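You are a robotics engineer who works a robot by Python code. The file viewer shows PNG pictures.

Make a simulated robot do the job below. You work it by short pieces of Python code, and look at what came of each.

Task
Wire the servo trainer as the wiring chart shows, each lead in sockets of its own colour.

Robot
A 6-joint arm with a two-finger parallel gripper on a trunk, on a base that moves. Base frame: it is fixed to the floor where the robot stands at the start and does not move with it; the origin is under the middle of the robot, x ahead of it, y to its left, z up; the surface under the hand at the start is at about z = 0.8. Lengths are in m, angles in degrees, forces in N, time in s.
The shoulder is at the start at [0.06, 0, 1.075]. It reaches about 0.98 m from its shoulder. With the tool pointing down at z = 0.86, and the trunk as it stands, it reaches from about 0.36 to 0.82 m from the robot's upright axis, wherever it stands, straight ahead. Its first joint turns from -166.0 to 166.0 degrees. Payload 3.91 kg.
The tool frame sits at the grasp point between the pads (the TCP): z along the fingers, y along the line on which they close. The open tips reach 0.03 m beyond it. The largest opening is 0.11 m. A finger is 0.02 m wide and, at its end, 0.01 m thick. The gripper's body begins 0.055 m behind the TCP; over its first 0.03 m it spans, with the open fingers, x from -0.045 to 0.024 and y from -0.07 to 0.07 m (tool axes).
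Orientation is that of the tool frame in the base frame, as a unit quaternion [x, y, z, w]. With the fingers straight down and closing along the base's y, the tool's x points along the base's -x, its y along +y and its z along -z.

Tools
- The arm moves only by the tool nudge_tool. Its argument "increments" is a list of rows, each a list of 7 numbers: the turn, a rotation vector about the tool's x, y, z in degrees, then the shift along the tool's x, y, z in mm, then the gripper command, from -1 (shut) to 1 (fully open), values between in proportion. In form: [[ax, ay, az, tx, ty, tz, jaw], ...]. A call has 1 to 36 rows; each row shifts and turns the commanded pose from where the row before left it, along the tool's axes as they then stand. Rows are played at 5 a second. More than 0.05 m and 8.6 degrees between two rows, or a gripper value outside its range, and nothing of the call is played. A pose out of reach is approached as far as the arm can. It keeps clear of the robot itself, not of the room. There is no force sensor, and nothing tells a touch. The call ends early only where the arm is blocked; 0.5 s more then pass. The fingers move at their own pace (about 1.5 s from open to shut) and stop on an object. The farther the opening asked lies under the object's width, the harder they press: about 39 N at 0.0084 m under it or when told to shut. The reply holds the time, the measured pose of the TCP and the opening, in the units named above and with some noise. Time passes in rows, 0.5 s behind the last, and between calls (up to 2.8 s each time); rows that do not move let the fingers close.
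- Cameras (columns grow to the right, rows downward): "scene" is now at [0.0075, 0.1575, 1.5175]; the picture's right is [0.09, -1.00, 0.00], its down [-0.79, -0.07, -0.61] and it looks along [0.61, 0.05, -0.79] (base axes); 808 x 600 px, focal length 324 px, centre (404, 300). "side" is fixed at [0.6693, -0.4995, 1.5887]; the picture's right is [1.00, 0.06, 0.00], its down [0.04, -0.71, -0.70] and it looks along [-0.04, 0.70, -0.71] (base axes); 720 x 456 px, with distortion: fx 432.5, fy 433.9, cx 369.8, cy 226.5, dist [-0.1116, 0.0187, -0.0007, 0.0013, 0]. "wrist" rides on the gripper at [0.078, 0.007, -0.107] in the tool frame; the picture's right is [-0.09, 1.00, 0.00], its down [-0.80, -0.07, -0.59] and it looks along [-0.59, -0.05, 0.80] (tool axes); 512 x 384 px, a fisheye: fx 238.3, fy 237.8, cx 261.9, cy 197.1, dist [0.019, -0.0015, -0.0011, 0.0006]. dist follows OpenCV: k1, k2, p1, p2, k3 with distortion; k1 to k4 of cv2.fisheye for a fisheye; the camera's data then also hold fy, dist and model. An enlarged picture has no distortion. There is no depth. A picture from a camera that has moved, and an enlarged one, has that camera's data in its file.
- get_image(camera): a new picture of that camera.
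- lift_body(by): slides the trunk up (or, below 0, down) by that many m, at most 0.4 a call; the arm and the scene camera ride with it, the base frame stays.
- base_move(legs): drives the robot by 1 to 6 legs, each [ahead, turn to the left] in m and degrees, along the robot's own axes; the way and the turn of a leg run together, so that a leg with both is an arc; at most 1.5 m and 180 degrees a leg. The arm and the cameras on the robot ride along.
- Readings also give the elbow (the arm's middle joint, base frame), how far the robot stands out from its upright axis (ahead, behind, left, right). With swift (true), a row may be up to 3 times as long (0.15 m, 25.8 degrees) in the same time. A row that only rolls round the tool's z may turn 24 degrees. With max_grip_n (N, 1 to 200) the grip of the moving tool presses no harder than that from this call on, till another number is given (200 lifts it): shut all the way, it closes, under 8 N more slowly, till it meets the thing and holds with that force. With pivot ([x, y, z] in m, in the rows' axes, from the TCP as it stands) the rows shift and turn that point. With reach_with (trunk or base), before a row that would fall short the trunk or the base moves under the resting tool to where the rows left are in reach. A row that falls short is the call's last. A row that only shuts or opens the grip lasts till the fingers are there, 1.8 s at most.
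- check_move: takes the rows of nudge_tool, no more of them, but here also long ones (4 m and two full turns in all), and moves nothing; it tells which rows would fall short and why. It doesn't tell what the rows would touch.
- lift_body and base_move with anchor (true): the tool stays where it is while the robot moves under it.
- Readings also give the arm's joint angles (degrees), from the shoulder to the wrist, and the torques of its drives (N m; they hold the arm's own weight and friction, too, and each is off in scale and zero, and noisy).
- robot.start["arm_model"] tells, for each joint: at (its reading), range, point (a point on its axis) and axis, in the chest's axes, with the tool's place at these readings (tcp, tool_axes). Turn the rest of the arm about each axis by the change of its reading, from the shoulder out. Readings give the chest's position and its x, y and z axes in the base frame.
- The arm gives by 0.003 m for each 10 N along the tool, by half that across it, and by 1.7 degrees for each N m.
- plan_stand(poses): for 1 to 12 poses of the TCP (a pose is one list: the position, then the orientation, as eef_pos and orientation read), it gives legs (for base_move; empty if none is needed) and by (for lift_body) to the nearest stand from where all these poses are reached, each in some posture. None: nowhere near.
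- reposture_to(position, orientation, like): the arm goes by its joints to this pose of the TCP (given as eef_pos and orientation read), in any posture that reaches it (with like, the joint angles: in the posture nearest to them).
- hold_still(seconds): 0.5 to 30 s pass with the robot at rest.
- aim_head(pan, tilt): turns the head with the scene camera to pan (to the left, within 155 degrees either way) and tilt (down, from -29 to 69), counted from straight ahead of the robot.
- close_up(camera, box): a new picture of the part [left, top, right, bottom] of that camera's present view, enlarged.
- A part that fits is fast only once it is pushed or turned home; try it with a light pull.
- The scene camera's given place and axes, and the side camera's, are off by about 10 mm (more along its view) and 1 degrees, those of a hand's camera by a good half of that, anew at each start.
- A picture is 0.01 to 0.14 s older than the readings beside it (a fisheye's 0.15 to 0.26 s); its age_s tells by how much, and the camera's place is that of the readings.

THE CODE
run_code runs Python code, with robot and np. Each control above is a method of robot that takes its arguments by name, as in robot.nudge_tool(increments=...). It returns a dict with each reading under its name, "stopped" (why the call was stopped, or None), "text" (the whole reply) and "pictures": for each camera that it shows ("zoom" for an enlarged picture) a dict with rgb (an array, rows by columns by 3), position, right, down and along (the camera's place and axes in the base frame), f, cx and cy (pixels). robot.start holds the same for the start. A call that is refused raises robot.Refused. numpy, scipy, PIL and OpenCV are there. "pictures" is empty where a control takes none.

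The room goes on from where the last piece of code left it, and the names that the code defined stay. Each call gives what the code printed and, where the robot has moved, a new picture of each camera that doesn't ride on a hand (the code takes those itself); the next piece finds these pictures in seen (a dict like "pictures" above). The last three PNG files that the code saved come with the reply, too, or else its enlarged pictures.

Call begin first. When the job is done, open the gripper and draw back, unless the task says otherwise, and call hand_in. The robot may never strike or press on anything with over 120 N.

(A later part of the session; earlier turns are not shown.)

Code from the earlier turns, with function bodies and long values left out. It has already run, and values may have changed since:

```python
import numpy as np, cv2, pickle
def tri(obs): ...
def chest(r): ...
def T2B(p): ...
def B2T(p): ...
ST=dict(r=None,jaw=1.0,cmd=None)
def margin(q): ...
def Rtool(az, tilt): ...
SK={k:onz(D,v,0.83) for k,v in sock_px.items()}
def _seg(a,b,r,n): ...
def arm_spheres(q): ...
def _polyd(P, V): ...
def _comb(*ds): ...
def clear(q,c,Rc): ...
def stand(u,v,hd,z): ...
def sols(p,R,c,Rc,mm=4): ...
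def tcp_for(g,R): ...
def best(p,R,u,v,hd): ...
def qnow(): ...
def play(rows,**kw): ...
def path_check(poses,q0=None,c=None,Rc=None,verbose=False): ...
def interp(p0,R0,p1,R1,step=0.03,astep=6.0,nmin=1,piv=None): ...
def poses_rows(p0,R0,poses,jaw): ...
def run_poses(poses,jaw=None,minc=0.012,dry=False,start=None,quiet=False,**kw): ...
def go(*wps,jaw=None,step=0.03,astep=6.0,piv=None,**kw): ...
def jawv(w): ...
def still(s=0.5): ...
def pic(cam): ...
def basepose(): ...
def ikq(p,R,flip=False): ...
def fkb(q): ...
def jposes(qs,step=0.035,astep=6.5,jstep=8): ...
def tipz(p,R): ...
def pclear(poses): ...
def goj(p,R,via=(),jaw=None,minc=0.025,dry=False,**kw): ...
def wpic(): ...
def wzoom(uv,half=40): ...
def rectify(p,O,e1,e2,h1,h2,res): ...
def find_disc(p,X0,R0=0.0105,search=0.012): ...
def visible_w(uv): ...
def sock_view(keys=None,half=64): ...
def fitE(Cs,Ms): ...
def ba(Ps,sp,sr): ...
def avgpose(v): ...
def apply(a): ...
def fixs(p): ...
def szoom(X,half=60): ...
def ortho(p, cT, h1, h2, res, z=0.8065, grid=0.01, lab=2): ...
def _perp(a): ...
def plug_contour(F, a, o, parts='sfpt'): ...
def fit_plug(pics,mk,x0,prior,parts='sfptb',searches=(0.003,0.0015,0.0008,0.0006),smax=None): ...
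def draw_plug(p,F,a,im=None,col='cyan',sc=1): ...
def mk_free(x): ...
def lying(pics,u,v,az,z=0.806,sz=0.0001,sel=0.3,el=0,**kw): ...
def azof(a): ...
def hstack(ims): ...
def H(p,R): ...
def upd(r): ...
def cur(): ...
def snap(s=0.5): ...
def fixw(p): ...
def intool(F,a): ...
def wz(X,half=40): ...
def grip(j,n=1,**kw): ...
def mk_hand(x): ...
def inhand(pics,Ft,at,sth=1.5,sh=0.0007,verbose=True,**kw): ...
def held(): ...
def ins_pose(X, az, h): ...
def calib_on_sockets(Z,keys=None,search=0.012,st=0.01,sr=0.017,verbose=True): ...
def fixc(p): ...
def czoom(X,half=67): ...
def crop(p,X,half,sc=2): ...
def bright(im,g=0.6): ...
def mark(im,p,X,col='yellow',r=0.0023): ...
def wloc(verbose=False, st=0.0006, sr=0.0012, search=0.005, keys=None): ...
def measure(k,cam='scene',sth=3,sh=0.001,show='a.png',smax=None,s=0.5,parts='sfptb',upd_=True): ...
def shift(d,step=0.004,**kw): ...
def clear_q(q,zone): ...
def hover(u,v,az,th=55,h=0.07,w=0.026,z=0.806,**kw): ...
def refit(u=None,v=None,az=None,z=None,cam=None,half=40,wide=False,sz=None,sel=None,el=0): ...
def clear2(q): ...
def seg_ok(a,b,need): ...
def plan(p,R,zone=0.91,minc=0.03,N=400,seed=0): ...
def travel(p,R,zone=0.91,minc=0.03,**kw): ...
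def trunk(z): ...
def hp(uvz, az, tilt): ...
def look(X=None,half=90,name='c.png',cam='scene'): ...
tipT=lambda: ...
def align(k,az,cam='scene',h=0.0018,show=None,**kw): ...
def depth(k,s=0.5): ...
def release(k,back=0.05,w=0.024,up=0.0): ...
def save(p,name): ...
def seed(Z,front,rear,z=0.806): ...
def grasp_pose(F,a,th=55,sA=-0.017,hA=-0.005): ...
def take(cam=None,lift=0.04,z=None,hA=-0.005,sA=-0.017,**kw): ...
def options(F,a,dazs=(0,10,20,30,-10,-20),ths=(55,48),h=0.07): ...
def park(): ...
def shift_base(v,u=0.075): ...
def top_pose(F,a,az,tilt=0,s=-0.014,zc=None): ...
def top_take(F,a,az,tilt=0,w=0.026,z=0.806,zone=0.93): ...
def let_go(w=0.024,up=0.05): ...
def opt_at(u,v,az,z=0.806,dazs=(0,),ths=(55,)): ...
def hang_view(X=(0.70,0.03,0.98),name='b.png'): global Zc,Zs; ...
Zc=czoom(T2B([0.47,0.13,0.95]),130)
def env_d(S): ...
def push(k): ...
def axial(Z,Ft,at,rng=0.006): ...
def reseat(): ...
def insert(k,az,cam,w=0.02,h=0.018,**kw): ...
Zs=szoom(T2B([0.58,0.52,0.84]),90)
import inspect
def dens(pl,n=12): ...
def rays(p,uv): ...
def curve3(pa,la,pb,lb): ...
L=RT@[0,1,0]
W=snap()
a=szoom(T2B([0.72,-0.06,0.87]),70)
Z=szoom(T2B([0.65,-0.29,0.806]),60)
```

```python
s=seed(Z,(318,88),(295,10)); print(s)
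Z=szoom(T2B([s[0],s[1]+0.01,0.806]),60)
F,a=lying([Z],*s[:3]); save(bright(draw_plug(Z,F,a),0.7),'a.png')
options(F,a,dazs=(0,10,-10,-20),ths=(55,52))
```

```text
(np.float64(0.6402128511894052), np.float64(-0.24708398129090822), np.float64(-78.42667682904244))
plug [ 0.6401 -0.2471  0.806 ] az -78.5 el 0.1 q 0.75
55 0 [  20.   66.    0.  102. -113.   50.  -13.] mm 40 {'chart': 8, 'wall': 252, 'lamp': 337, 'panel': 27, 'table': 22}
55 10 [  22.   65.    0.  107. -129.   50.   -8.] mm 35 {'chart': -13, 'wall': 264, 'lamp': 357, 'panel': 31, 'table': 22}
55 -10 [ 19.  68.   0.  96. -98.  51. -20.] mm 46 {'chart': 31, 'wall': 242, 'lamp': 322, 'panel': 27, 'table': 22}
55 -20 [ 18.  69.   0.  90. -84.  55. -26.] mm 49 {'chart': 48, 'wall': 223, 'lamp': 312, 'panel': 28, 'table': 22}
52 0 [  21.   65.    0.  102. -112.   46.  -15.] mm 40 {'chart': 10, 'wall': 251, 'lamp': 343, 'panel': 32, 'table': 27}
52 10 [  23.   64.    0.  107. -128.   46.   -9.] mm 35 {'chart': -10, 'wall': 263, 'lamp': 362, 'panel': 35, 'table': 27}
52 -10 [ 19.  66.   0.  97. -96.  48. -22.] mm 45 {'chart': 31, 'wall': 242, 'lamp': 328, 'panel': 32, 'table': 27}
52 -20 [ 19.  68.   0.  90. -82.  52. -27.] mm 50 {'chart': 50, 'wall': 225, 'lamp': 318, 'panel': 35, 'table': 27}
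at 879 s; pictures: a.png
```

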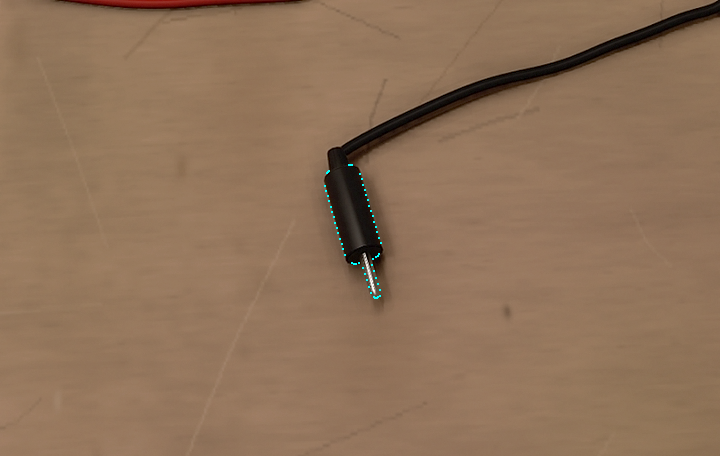

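```python
DONE=['+','VIN','0V','GND','CB','EB','CA','EA','GG','G1','BG']
def plugclear(q,top=0.878,keys=None):
    c,Rc=chest(ST['r']); S=arm_spheres(q).copy(); S[:,:3]=S[:,:3]@Rc.T+c; o={}
    for k in (keys or DONE):
        d=np.hypot(*(S[:,:2]-SK[k][:2]).T); dz=np.maximum(S[:,2]-top,0); o[k]=(np.hypot(np.maximum(d-0.005,0),dz)-S[:,3]).min()
    k=min(o,key=o.get); return k,int(o[k]*1000)
def options2(F,a,dazs=(0,10,20,-10,-20),ths=(55,50),h=0.07):
    c,Rc=chest(ST['r']); d0=ST['daz']
    for th in ths:
        for d in dazs:
            ST['daz']=d; p,R=grasp_pose(F,a,th); q=ikq(p,R); q2=ikq(p+[0,0,h],R)
            if q is None or q2 is None: print(th,d,'none'); continue
            print(th,d,q.round(),'mm %.0f'%min(margin(q),margin(q2)),{k:int(v*1000) for k,v in clear(q,c,Rc).items()},plugclear(q))
    ST['daz']=d0
options2(F,a,dazs=(-10,-20,-30),ths=(55,50,46))
```

```text
55 -10 [ 19.  68.   0.  96. -98.  51. -20.] mm 46 {'chart': 31, 'wall': 242, 'lamp': 322, 'panel': 27, 'table': 22} ('GG', 24)
55 -20 [ 18.  69.   0.  90. -84.  55. -26.] mm 49 {'chart': 48, 'wall': 223, 'lamp': 312, 'panel': 28, 'table': 22} ('GG', 14)
55 -30 [ 18.  72.   0.  82. -72.  60. -30.] mm 46 {'chart': 59, 'wall': 194, 'lamp': 306, 'panel': 29, 'table': 22} ('GG', 16)
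50 -10 [ 20.  66.   0.  97. -95.  46. -23.] mm 46 {'chart': 31, 'wall': 242, 'lamp': 332, 'panel': 35, 'table': 30} ('GG', 40)
50 -20 [ 19.  68.   0.  91. -81.  50. -29.] mm 50 {'chart': 51, 'wall': 226, 'lamp': 322, 'panel': 39, 'table': 30} ('GG', 30)
50 -30 [ 19.  70.   0.  84. -69.  55. -33.] mm 48 {'chart': 65, 'wall': 199, 'lamp': 316, 'panel': 37, 'table': 30} ('GG', 32)
46 -10 [ 21.  64.   0.  97. -93.  42. -27.] mm 46 {'chart': 33, 'wall': 242, 'lamp': 341, 'panel': 43, 'table': 36} ('GG', 52)
46 -20 [ 20.  66.   0.  91. -79.  46. -32.] mm 51 {'chart': 51, 'wall': 226, 'lamp': 331, 'panel': 46, 'table': 36} ('GG', 44)
46 -30 [ 20.  68.   0.  85. -67.  51. -35.] mm 50 {'chart': 66, 'wall': 204, 'lamp': 326, 'panel': 44, 'table': 36} ('GG', 45)
at 879 s; pictures: none, as the robot has not moved
```

```python
ST['daz']=-13
im=hover(0.6401,-0.2471,-78.5,th=52,h=0.06,w=0.026,zone=0.925)
save(hstack([im,refit()]),'a.png')
```

```text
end clearances [ 0.118  0.16   0.167  0.074  0.114 -0.011] [0.051 0.238 0.33  0.075 0.058 0.02 ]
at [ 0.6385 -0.2135  0.888 ] err mm [ 1.3 -0.5  0.7] deg [ 0.04  0.17 -0.34] open 0.0256 minclear ('chart', np.float64(0.051))
plug [ 0.6399 -0.2471  0.806 ] az -79.0 el -0.4 q 0.93
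at 886 s; pictures: scene, side, a.png
```

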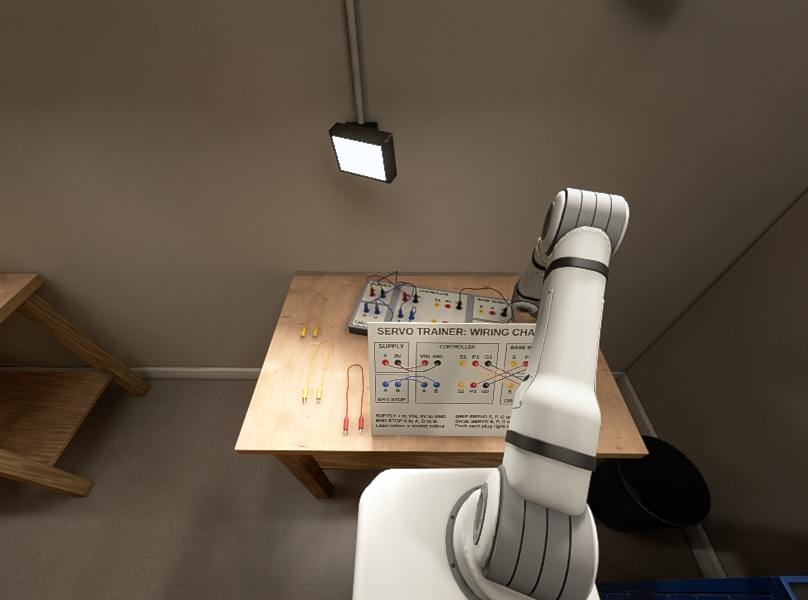

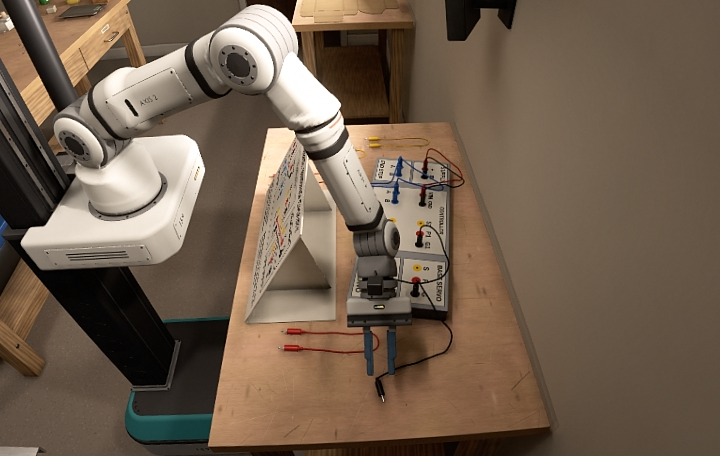

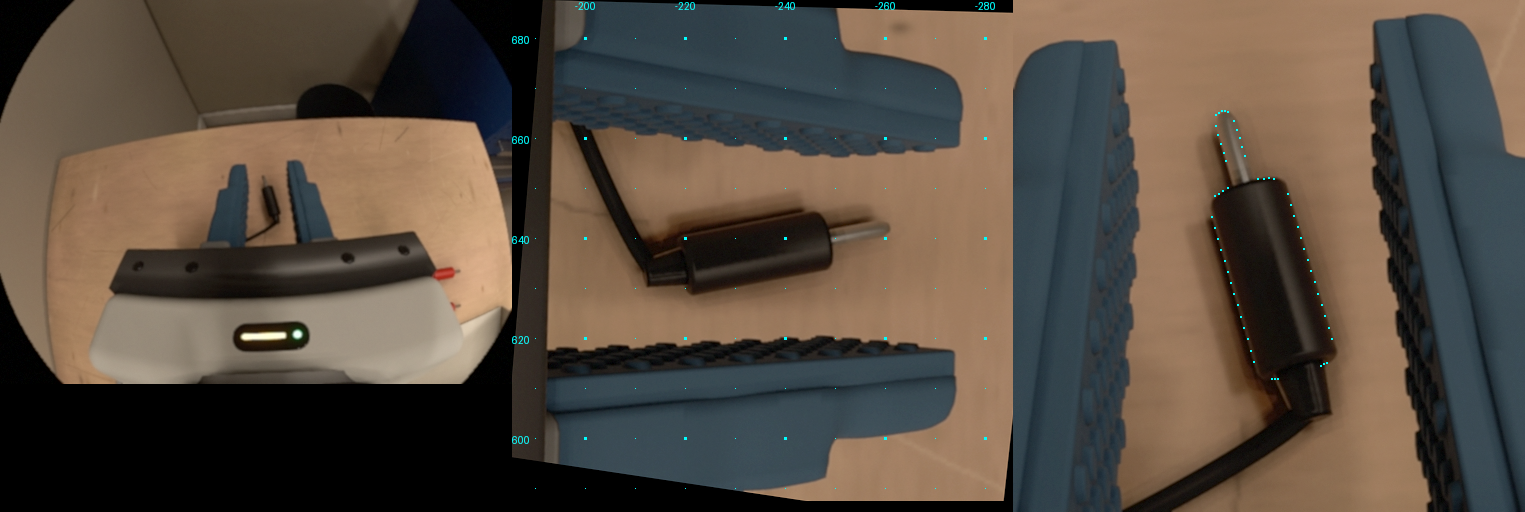

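```python
im=take(lift=0.06); save(im,'a.png')
for az in (80,88,98,108):
    q=ikq(*ins_pose(SK['G2'],az,-0.014)); c,Rc=chest(ST['r']); S=arm_spheres(q); S[:,:3]=B2T(S[:,:3]@Rc.T+c)
    print(az,q.round(),{k:int(v*1000) for k,v in clear(q,c,Rc).items()},plugclear(q),S[(S[:,3]==0.021)].round(3))
print({k:B2T(SK[k])[:2].round(3) for k in SK})
```

```text
plug [ 0.6391 -0.2468  0.806 ] az -79.1 el -0.5 q 0.89
opening 0.0111
inhand F [ 3.84  0.36 41.39] tip [12.2   0.48 52.62] th 53.4 psi 0.5 q 0.70
80 [-12.  60.   0.  88. -42.  56. 144.] {'chart': 105, 'wall': 176, 'lamp': 132, 'panel': 57, 'table': 97} ('CA', 20) [[0.72  0.262 0.919 0.021]]
88 [-13.  59.   0.  93. -48.  51. 143.] {'chart': 94, 'wall': 189, 'lamp': 145, 'panel': 57, 'table': 97} ('CA', 24) [[0.697 0.265 0.919 0.021]]
98 [-13.  57.   0.  98. -56.  46. 143.] {'chart': 77, 'wall': 198, 'lamp': 161, 'panel': 57, 'table': 97} ('CB', 39) [[0.669 0.265 0.919 0.021]]
108 [-13.  55.   0. 103. -66.  41. 145.] {'chart': 58, 'wall': 207, 'lamp': 177, 'panel': 57, 'table': 97} ('CB', 50) [[0.642 0.26  0.919 0.021]]
{'+': array([0.81, 0.37]), '0V': array([0.803, 0.335]), 'VIN': array([0.788, 0.262]), 'GND': array([0.781, 0.228]), 'S1': array([0.767, 0.159]), 'P1': array([0.76 , 0.125]), 'G1': array([0.753, 0.091]), 'BS': array([0.739, 0.022]), 'BP': array([ 0.732, -0.012]), 'BG': array([ 0.725, -0.047]), 'EA': array([0.742, 0.384]), 'EB': array([0.735, 0.349]), 'CA': array([0.72 , 0.276]), 'CB': array([0.713, 0.242]), 'S2': array([0.699, 0.173]), 'P2': array([0.692, 0.139]), 'G2': array([0.685, 0.105]), 'GS': array([0.671, 0.036]), 'GP': array([0.664, 0.002]), 'GG': array([ 0.657, -0.033])}
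at 891 s; pictures: scene, side, a.png
```

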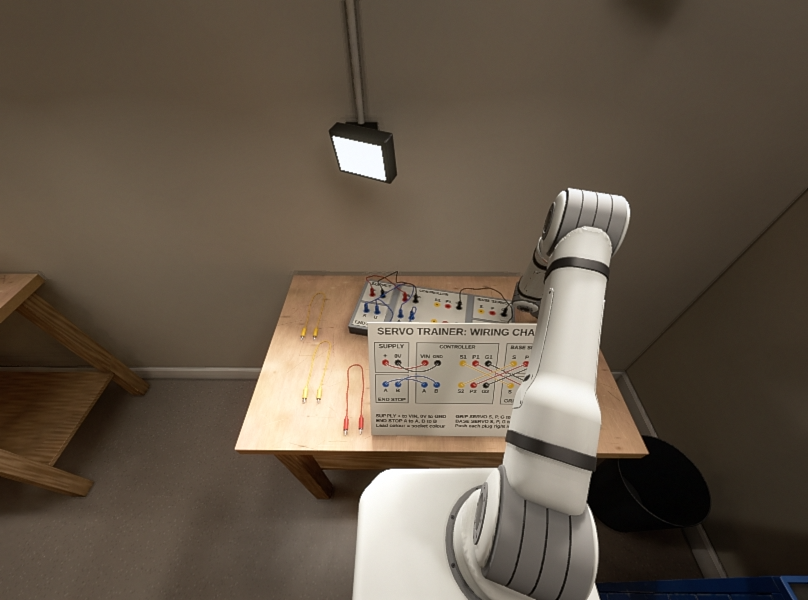

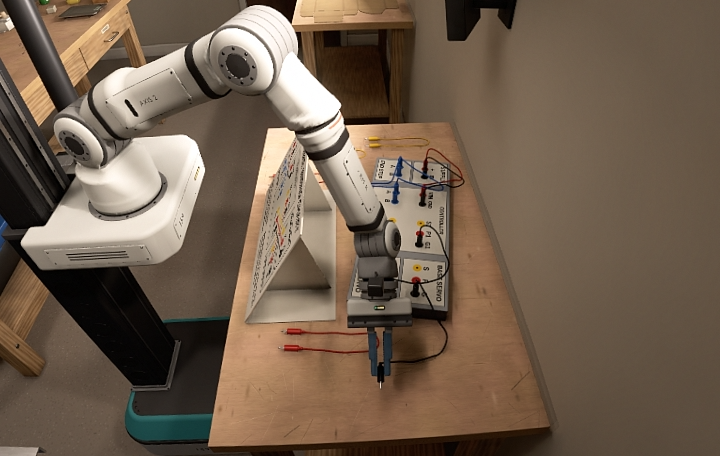

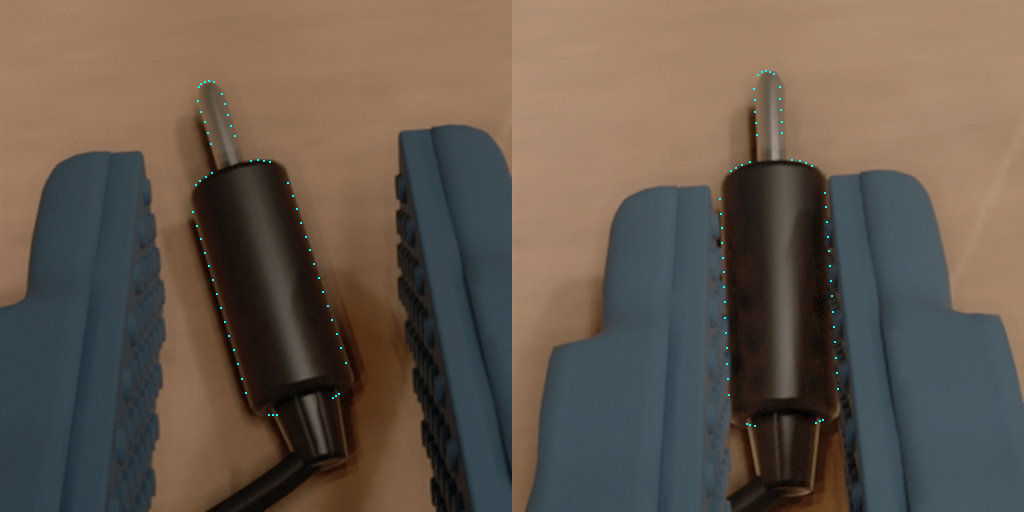

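```python
P3=lambda u,v: T2B([u,v,0.8399])
vs=[hp([.66,-.24,.90],-105,42),hp([.69,-.23,.93],-125,25),hp([.70,-.22,.945],180,0),hp([.70,-.19,.95],120,-15)]
via=[ikq(*w) for w in vs]
for q in via: print(q.round(),plugclear(q))
goj(*ins_pose(P3(.70,-.11),98,.085),via=via,step=0.015,astep=6)
go(ins_pose(P3(.69,0.0),98,.085),ins_pose(SK['G2'],98,.06),step=0.012)
W=snap()
a=szoom(T2B([0.72,0.02,0.87]),100)
save(hstack([bright(a,0.7),bright(W,0.7)]),'a.png')
```

```text
[ 20.  57.   0.  87. -59.  51. -49.] ('GG', 111)
[ 23.  58.   0.  71. -28.  60. -61.] ('BG', 149)
[ 31.  53.   0.  73.   0.  54. -31.] ('BG', 189)
[ 26.  45.   0.  91. -16.  33.  47.] ('BG', 172)
at [ 0.6936 -0.0888  0.9743] err mm [-3.1 -0.2 -0.1] deg [ 0.2  -0.34  0.38] open 0.0111 minclear ('chart', np.float64(0.07))
at [0.6828 0.1268 0.9502] err mm [1.3 0.9 0.8] deg [-0.26 -0.11 -0.14] open 0.0111 minclear ('chart', np.float64(0.085))
at 906 s; pictures: scene, side, a.png
```

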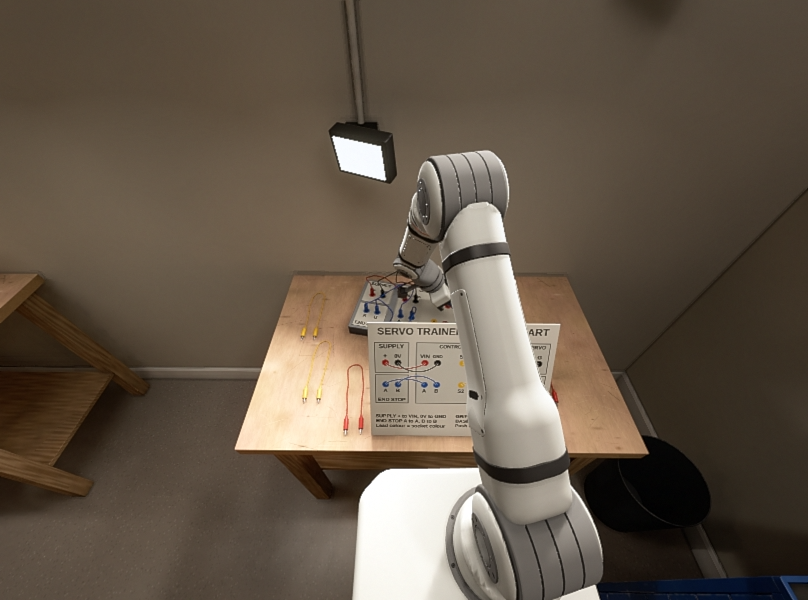

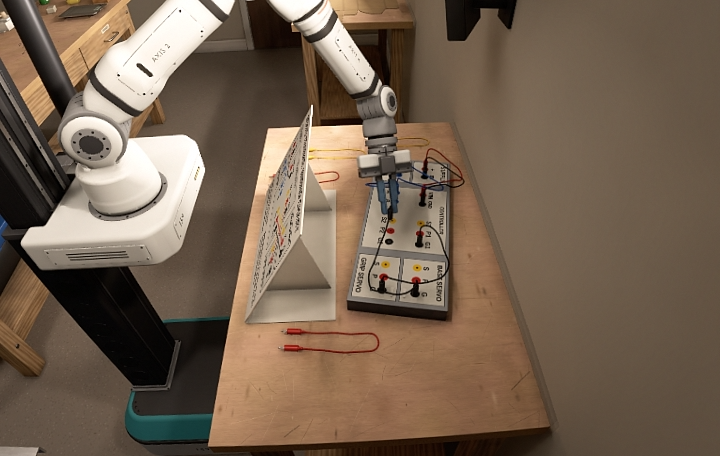

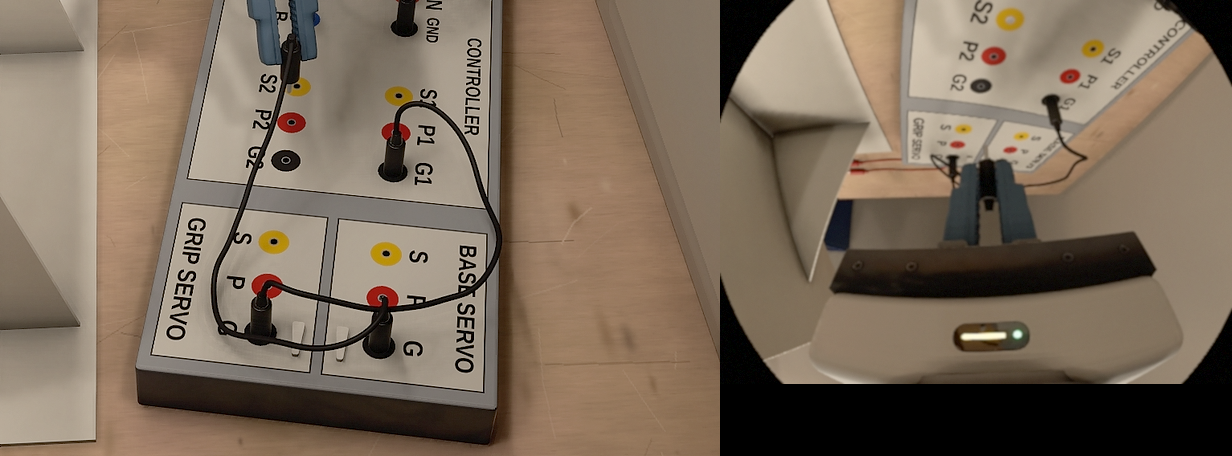

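```python
insert('G2',100,'side')
print(ST['r']['opening'])
```

```text
axial mm -0.0
inhand F [ 4.44  0.21 40.37] tip [13.11  0.29 51.36] th 51.7 psi 0.3 q 0.80
  tip-socket mm [-1.17  0.19 17.91] lean deg [-0.2  1.7] n 4 6
inhand F [ 4.43  0.15 40.37] tip [13.1   0.33 51.36] th 51.7 psi 0.8 q 0.77
  tip-socket mm [ 0.58 -0.54  4.31] lean deg [0.1 0.1] n 4 0
inhand F [ 4.44  0.21 40.37] tip [13.11  0.24 51.36] th 51.7 psi 0.1 q 0.75
  tip-socket mm [0.16 0.59 1.67] lean deg [-0.5 -0. ] n 4 0
  tip mm [-0.01 -0.24 -4.21] n 4 rear slip -1.1 tq -28.98 open 0.0111
  tip mm [ -0.12   0.32 -13.69] n 2 rear slip -0.1 tq -20.4 open 0.0111
  tip mm [  0.08  -0.23 -13.96] n 1 rear slip -0.1 tq -16.99 open 0.0111
  tip mm [ -0.1   -0.03 -13.9 ] n 3 rear slip -0.0 tq -33.74 open 0.0111
depths mm [ 3.1 13.6 13.9 13.9] rise under pull 0.5
0.0201
at 920 s; pictures: scene, side, a.png, b.png
```

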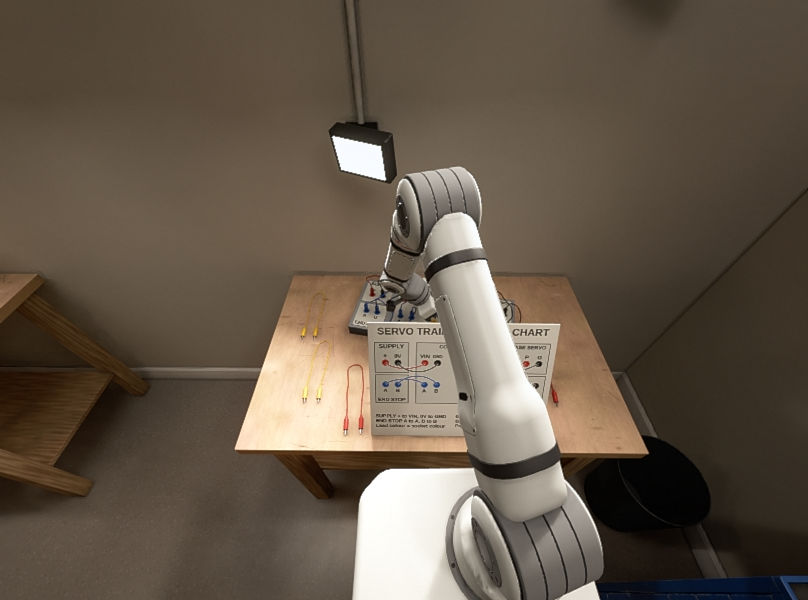

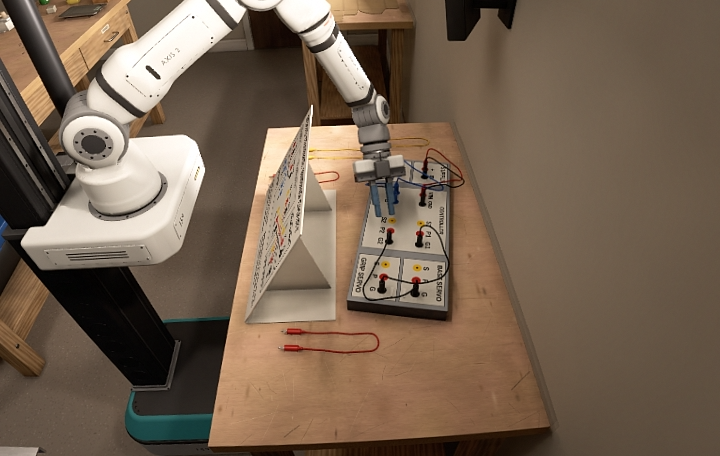

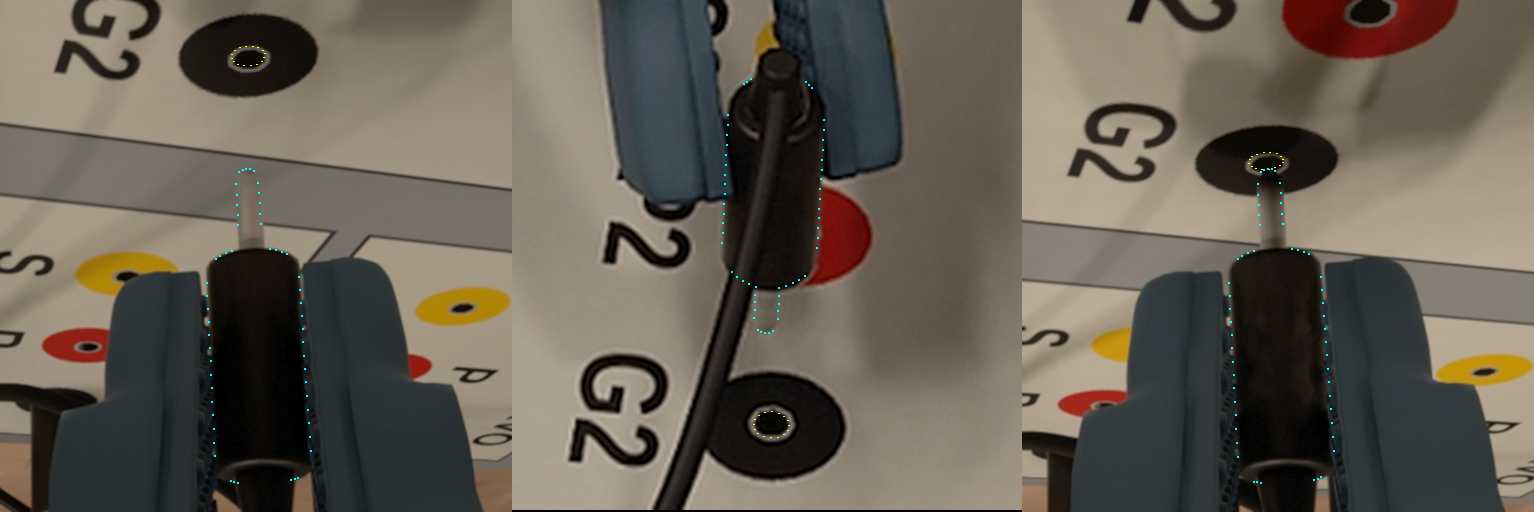

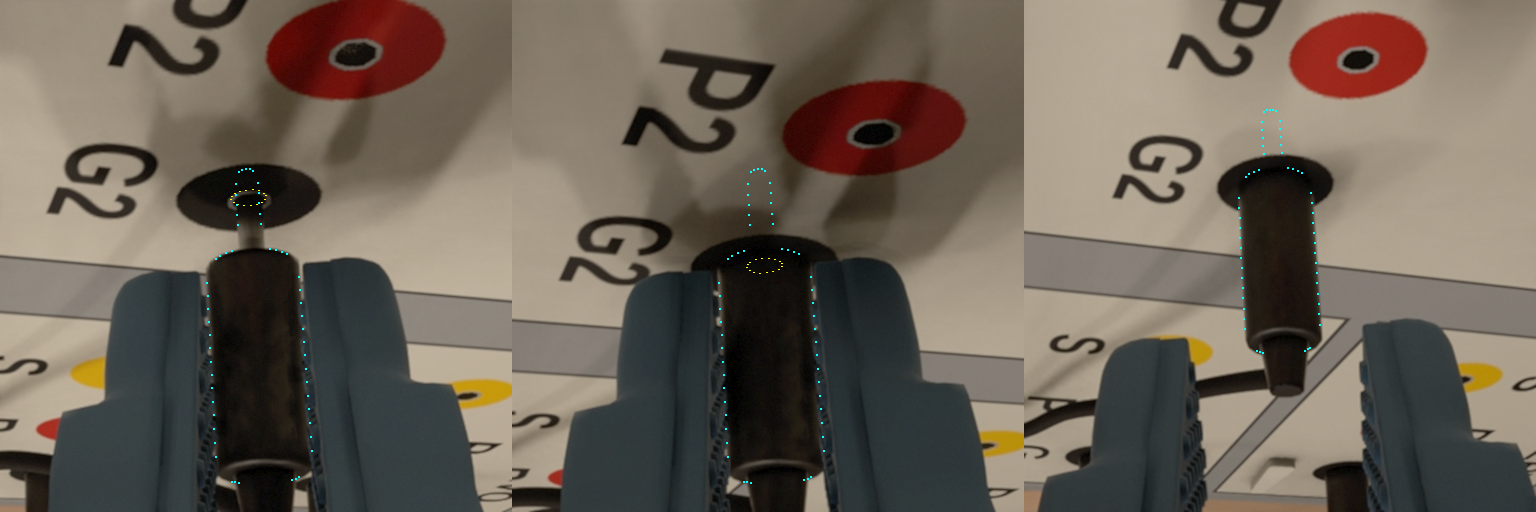

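```python
DONE+=['G2']
shift([0,0,0.06],step=0.015)
Z=szoom(T2B([0.48,-0.125,0.806]),60)
F,a=lying([Z],0.454,-0.137,174); save(bright(draw_plug(Z,F,a),0.7),'a.png')
options2(F,a,dazs=(0,-10,-20,-30),ths=(55,51))
```

```text
plug [ 0.4542 -0.138   0.806 ] az 174.6 el -0.0 q 0.88
55 0 [ 28.  72.   0.  81. -18.  80. -10.] mm 32 {'chart': 34, 'wall': 244, 'lamp': 394, 'panel': 23, 'table': 22} ('GG', 73)
55 -10 [ 31.  73.   0.  79. -13.  82.  -7.] mm 30 {'chart': 36, 'wall': 247, 'lamp': 418, 'panel': 36, 'table': 22} ('GG', 83)
55 -20 [34. 74.  0. 77. -7. 84. -4.] mm 28 {'chart': 46, 'wall': 255, 'lamp': 444, 'panel': 50, 'table': 22} ('GG', 99)
55 -30 [37. 74.  0. 76. -1. 85. -1.] mm 27 {'chart': 60, 'wall': 270, 'lamp': 467, 'panel': 64, 'table': 22} ('GG', 117)
51 0 [ 29.  70.   0.  85. -18.  75. -10.] mm 37 {'chart': 38, 'wall': 254, 'lamp': 397, 'panel': 27, 'table': 29} ('GG', 78)
51 -10 [ 32.  71.   0.  82. -12.  77.  -7.] mm 34 {'chart': 41, 'wall': 257, 'lamp': 420, 'panel': 37, 'table': 29} ('GG', 85)
51 -20 [34. 71.  0. 81. -7. 79. -4.] mm 33 {'chart': 49, 'wall': 265, 'lamp': 444, 'panel': 50, 'table': 29} ('GG', 99)
51 -30 [37. 71.  0. 80. -1. 79. -1.] mm 32 {'chart': 61, 'wall': 278, 'lamp': 467, 'panel': 64, 'table': 29} ('GG', 117)
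at 922 s; pictures: scene, side, a.png
```

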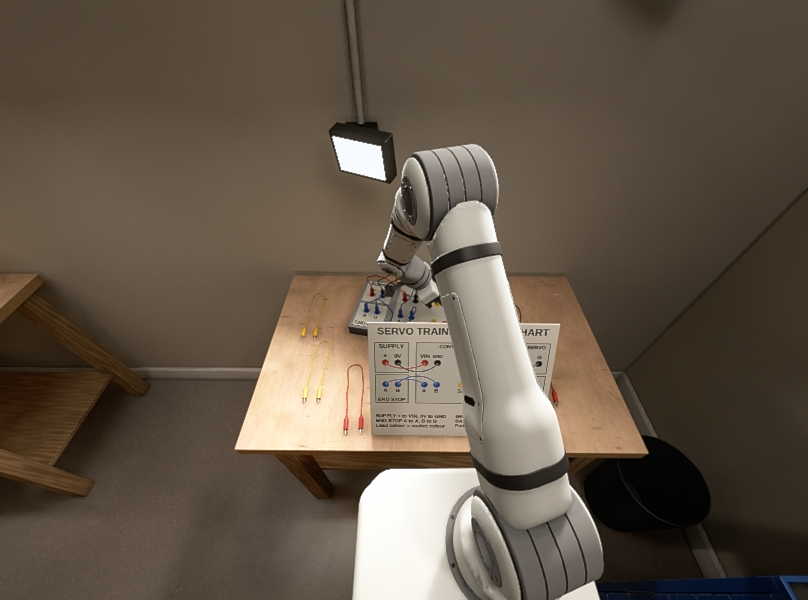

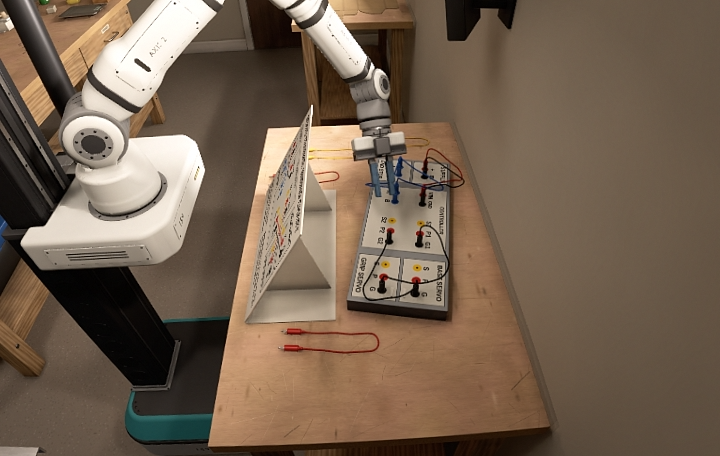

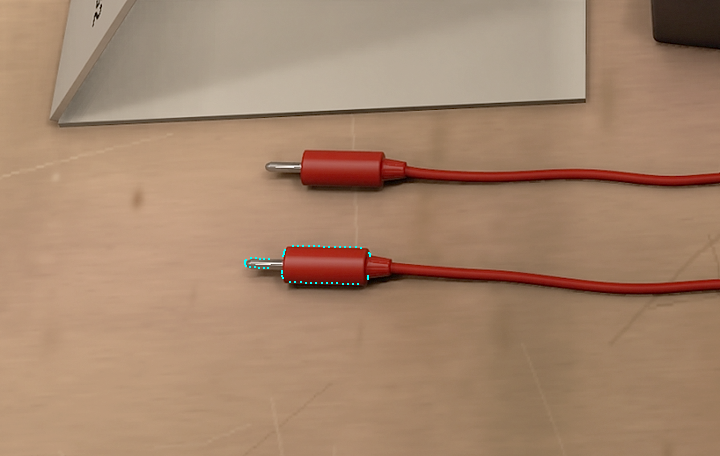

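```python
travel(T2B([0.64,-0.20,1.02]),Rtool(160,10),zone=0.93)
ST['daz']=-12
im=hover(0.4542,-0.138,174.6,th=55,h=0.05,w=0.026,zone=0.925)
save(hstack([im,refit()]),'a.png')
```

```text
end clearances [ 0.071  0.207  0.112  0.082  0.122 -0.008] [0.122 0.222 0.428 0.176 0.166 0.115]
at [ 0.6407 -0.2002  1.0204] err mm [ 0.7 -0.2  0.4] deg [-0.07 -0.3   0.12] open 0.0201 minclear ('chart', np.float64(0.075))
at [ 0.4853 -0.1455  0.8778] err mm [-3.8 -0.3  1.4] deg [0.03 0.27 0.34] open 0.026 minclear ('chart', np.float64(0.061))
plug [ 0.4533 -0.1378  0.806 ] az 174.5 el -0.3 q 0.89
at 929 s; pictures: scene, side, a.png
```

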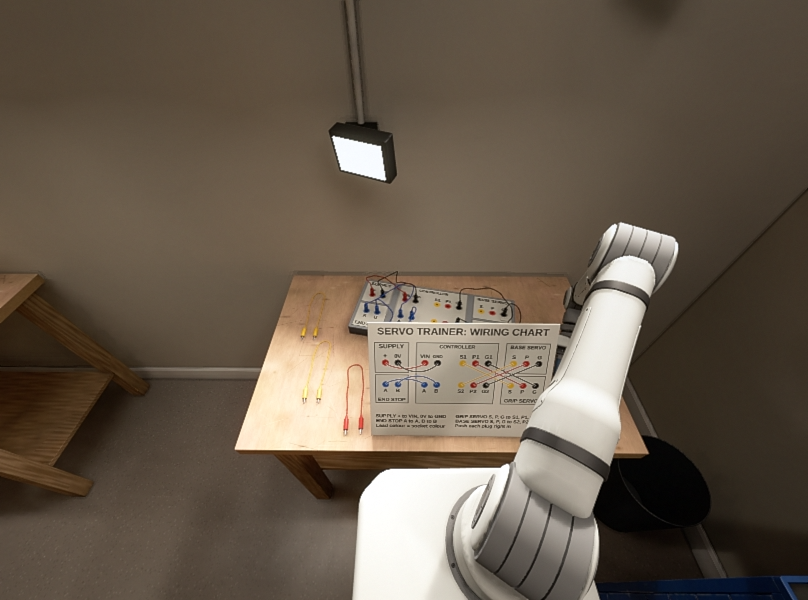

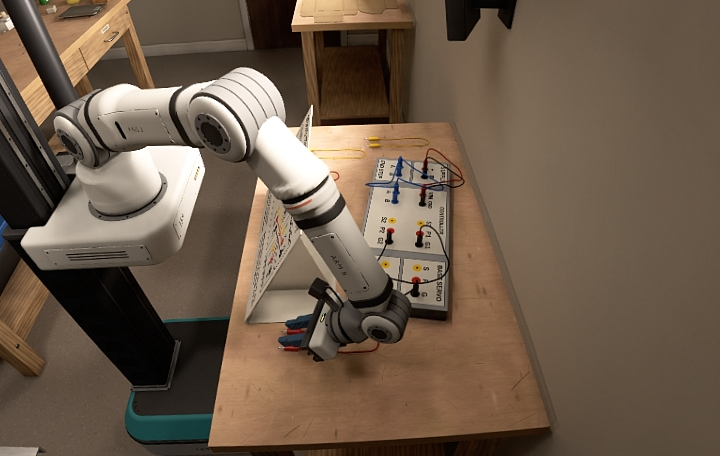

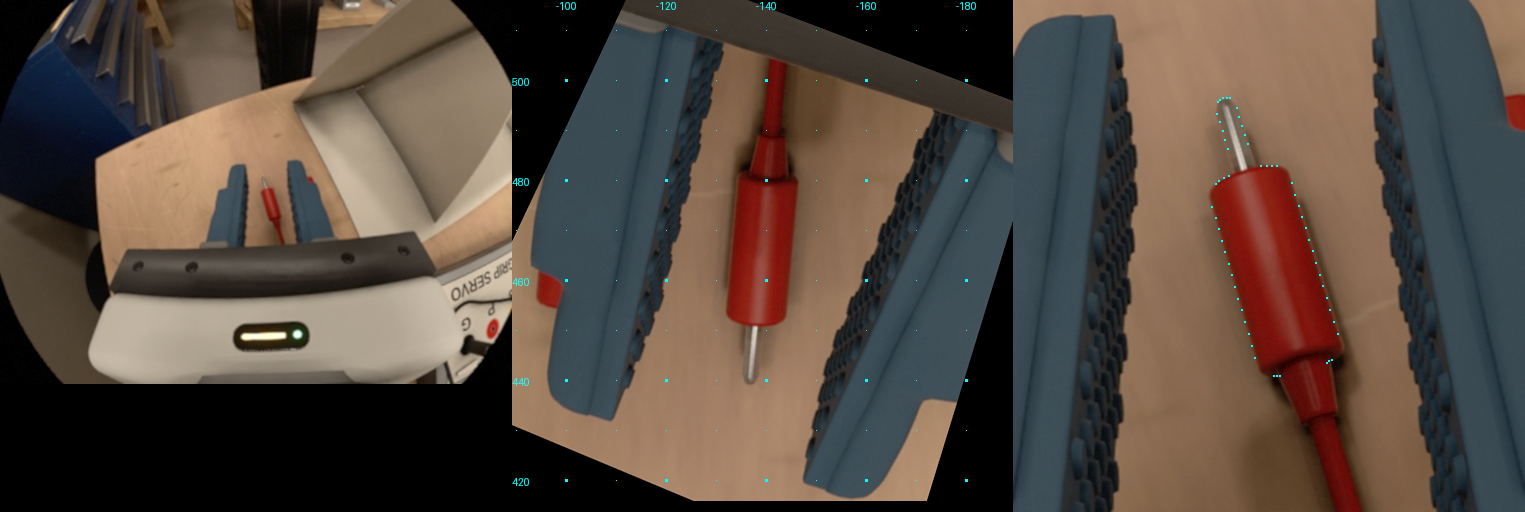

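```python
im=take(lift=0.05); save(im,'a.png')
go(hp([0.48,-0.19,0.90],163,42),hp([0.52,-0.21,1.0],165,25),step=0.015)
```

```text
plug [ 0.4526 -0.1376  0.806 ] az 174.4 el -0.3 q 0.86
opening 0.0105
inhand F [ 4.48  0.08 41.95] tip [12.45  0.44 53.46] th 55.3 psi 1.4 q 0.77
at [ 0.5418 -0.2155  1.0344] err mm [ 0.8  0.2 -1.7] deg [-0.04  0.12  0.19] open 0.0105 minclear ('chart', np.float64(0.064))
at 939 s; pictures: scene, side, a.png
```

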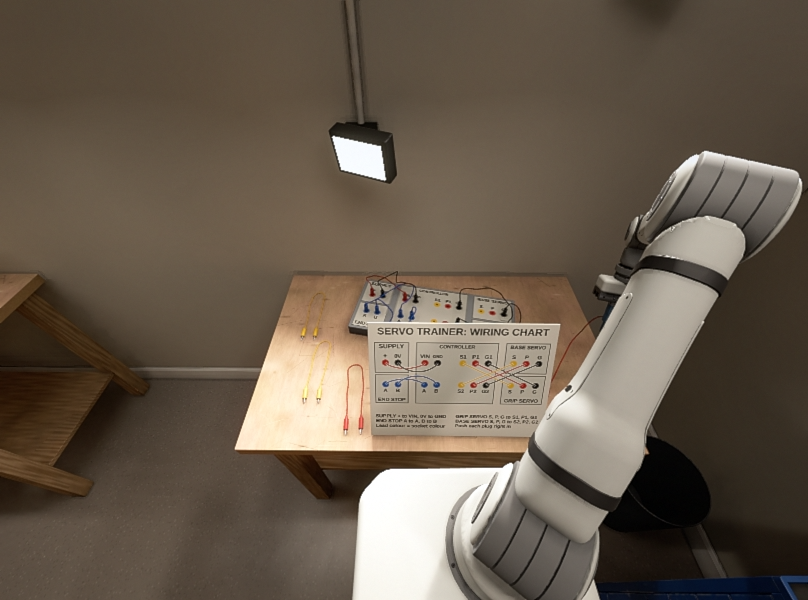

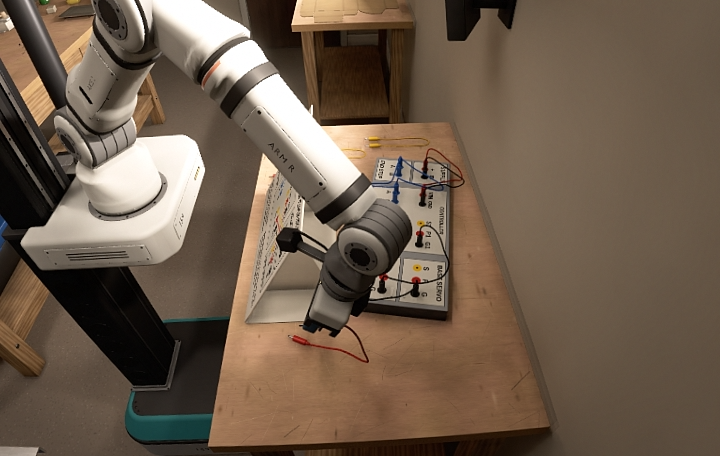

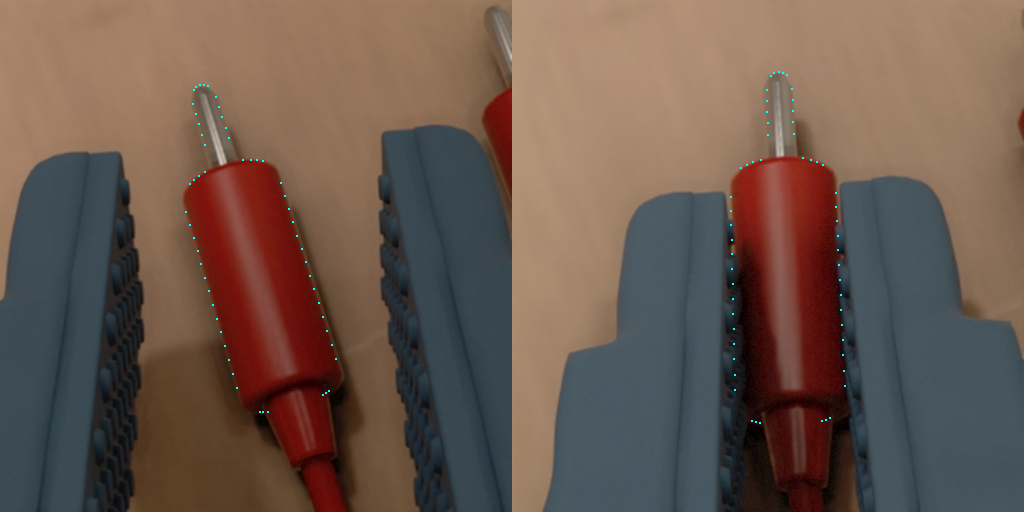

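```python
go(hp([0.54,-0.21,1.10],165,12),hp([0.57,-0.21,1.17],165,5),hp([0.64,-0.23,1.19],165,5),step=0.012)
still(2.0)
hang_view((0.70,-0.24,0.93))
```

```text
at [ 0.6471 -0.2357  1.2322] err mm [-0.7 -3.5  0.8] deg [-0.24 -0.16  0.01] open 0.0105 minclear ('chart', np.float64(0.09))
held [ 0.639  -0.2335  1.1906]
at 949 s; pictures: scene, side, b.png
```

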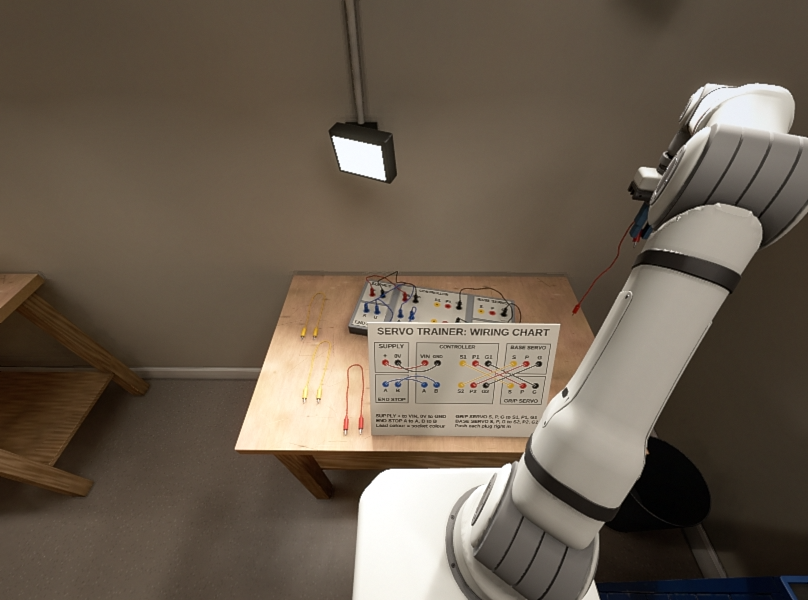

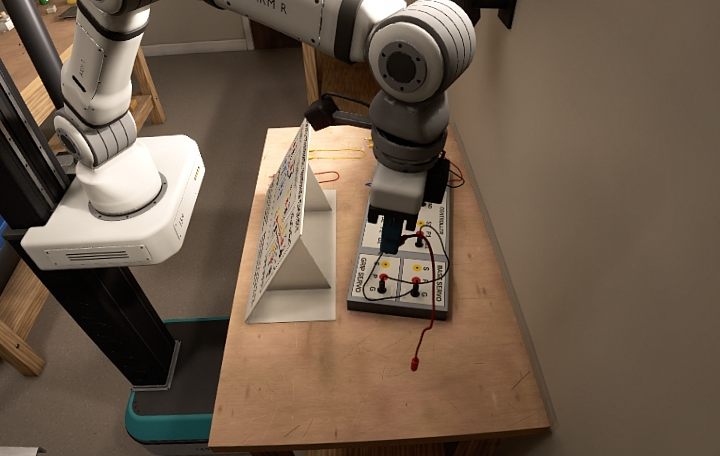

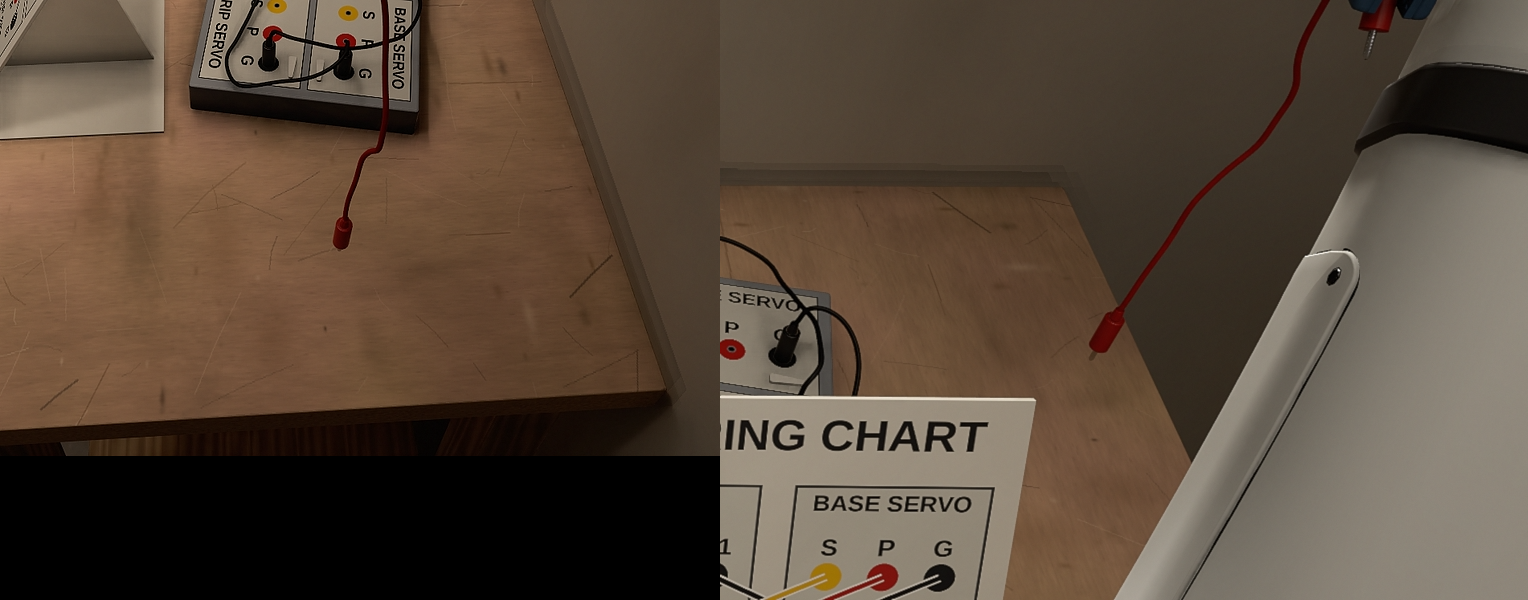

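```python
X=tri([(Zc,(1092-720,359)),(Zs,(340,250))]); Xt=B2T(X[0]); print(Xt,X[1])
h0=B2T(held()[0])+(np.array([0.755,-0.285,0.80])-Xt); print(h0)
go(hp(h0+[0,0,0.03],165,5),step=0.012); still(1.5)
go(hp(h0,165,5),hp(h0+[0.0,0.10,-0.025],155,0),hp([0.70,-0.05,1.02],125,-10),hp([0.725,0.02,0.95],98,-30),ins_pose(SK['BP']+L*0.01,98,0.06),ins_pose(SK['BP'],98,0.025),step=0.012)
W=snap()
a=szoom(T2B([0.72,-0.12,0.87]),120)
save(hstack([bright(a,0.7),bright(W,0.7)]),'a.png')
```

```text
[ 0.6938 -0.2378  0.8768] [0.0002, 0.0002]
[ 0.7002 -0.2807  1.1138]
at [ 0.7078 -0.2806  1.1856] err mm [-0.2  2.3  0.4] deg [-0.24 -0.16  0.01] open 0.0105 minclear ('wall', np.float64(0.169))
at [0.732  0.0056 0.916 ] err mm [ 2.3 -2.1  0. ] deg [-0.07 -0.07  0.02] open 0.0105 minclear ('panel', np.float64(0.103))
at 965 s; pictures: scene, side, a.png
```

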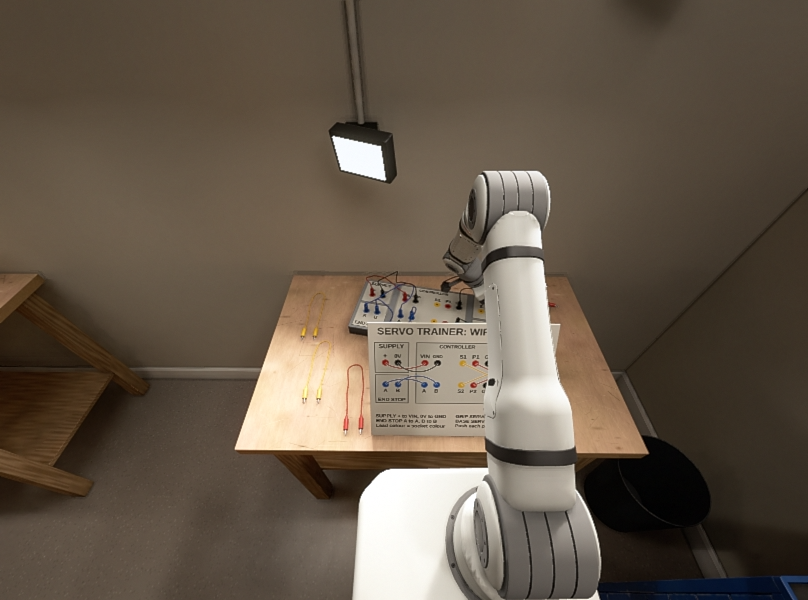

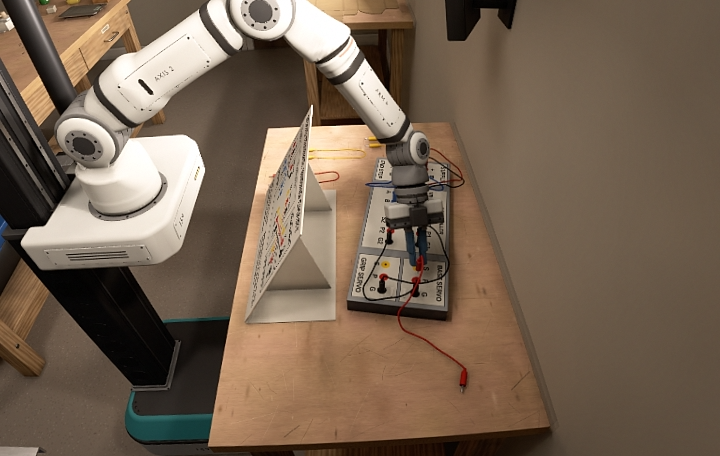

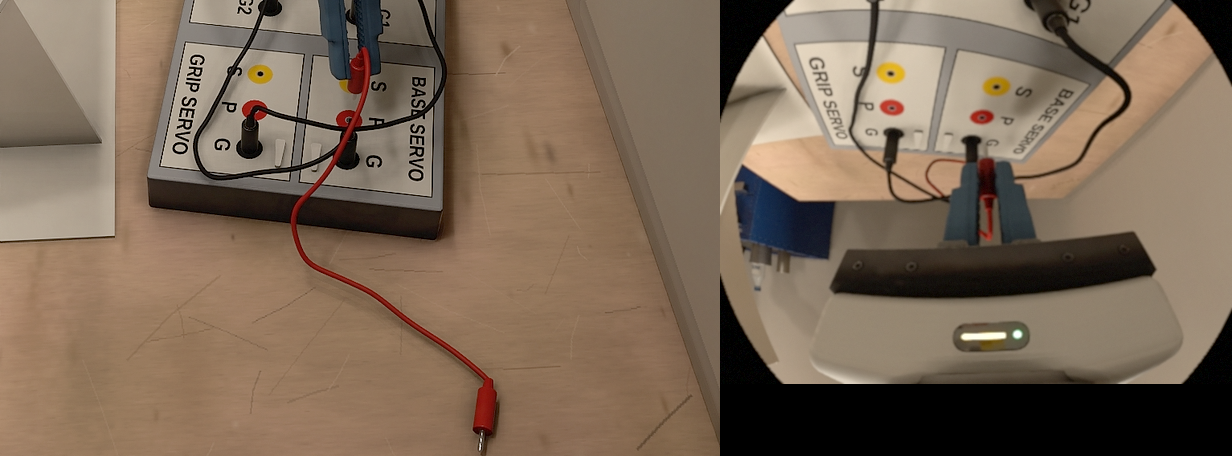

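```python
insert('BP',98,'side',h=0.022)
print(ST['r']['opening'])
```

```text
axial mm -0.0
inhand F [ 4.99  0.04 41.04] tip [13.47  0.18 52.17] th 52.7 psi 0.6 q 0.66
  tip-socket mm [-0.14  1.94 22.77] lean deg [-0.4  2.6] n 5 3
inhand F [ 5.14 -0.05 41.18] tip [13.63  0.11 52.3 ] th 52.6 psi 0.6 q 0.75
  tip-socket mm [-1.09  0.94  2.38] lean deg [0.2 0.1] n 5 0
inhand F [ 5.1  -0.04 41.11] tip [13.6   0.06 52.23] th 52.6 psi 0.4 q 0.77
  tip-socket mm [ 0.07 -0.02  2.14] lean deg [-0.   0.2] n 5 0
  tip mm [ 0.07  0.1  -4.26] n 5 rear slip -0.1 tq -32.35 open 0.0105
  tip mm [  0.07   0.05 -14.26] n 3 rear slip -0.2 tq -25.21 open 0.0105
  tip mm [  0.06   0.02 -14.28] n 3 rear slip -0.2 tq -22.06 open 0.0105
  tip mm [  0.06   0.15 -14.3 ] n 3 rear slip -0.1 tq -38.3 open 0.0105
depths mm [ 4.2 14.1 14.1 14.2] rise under pull 0.4
0.0198
at 988 s; pictures: scene, side, a.png, b.png
```

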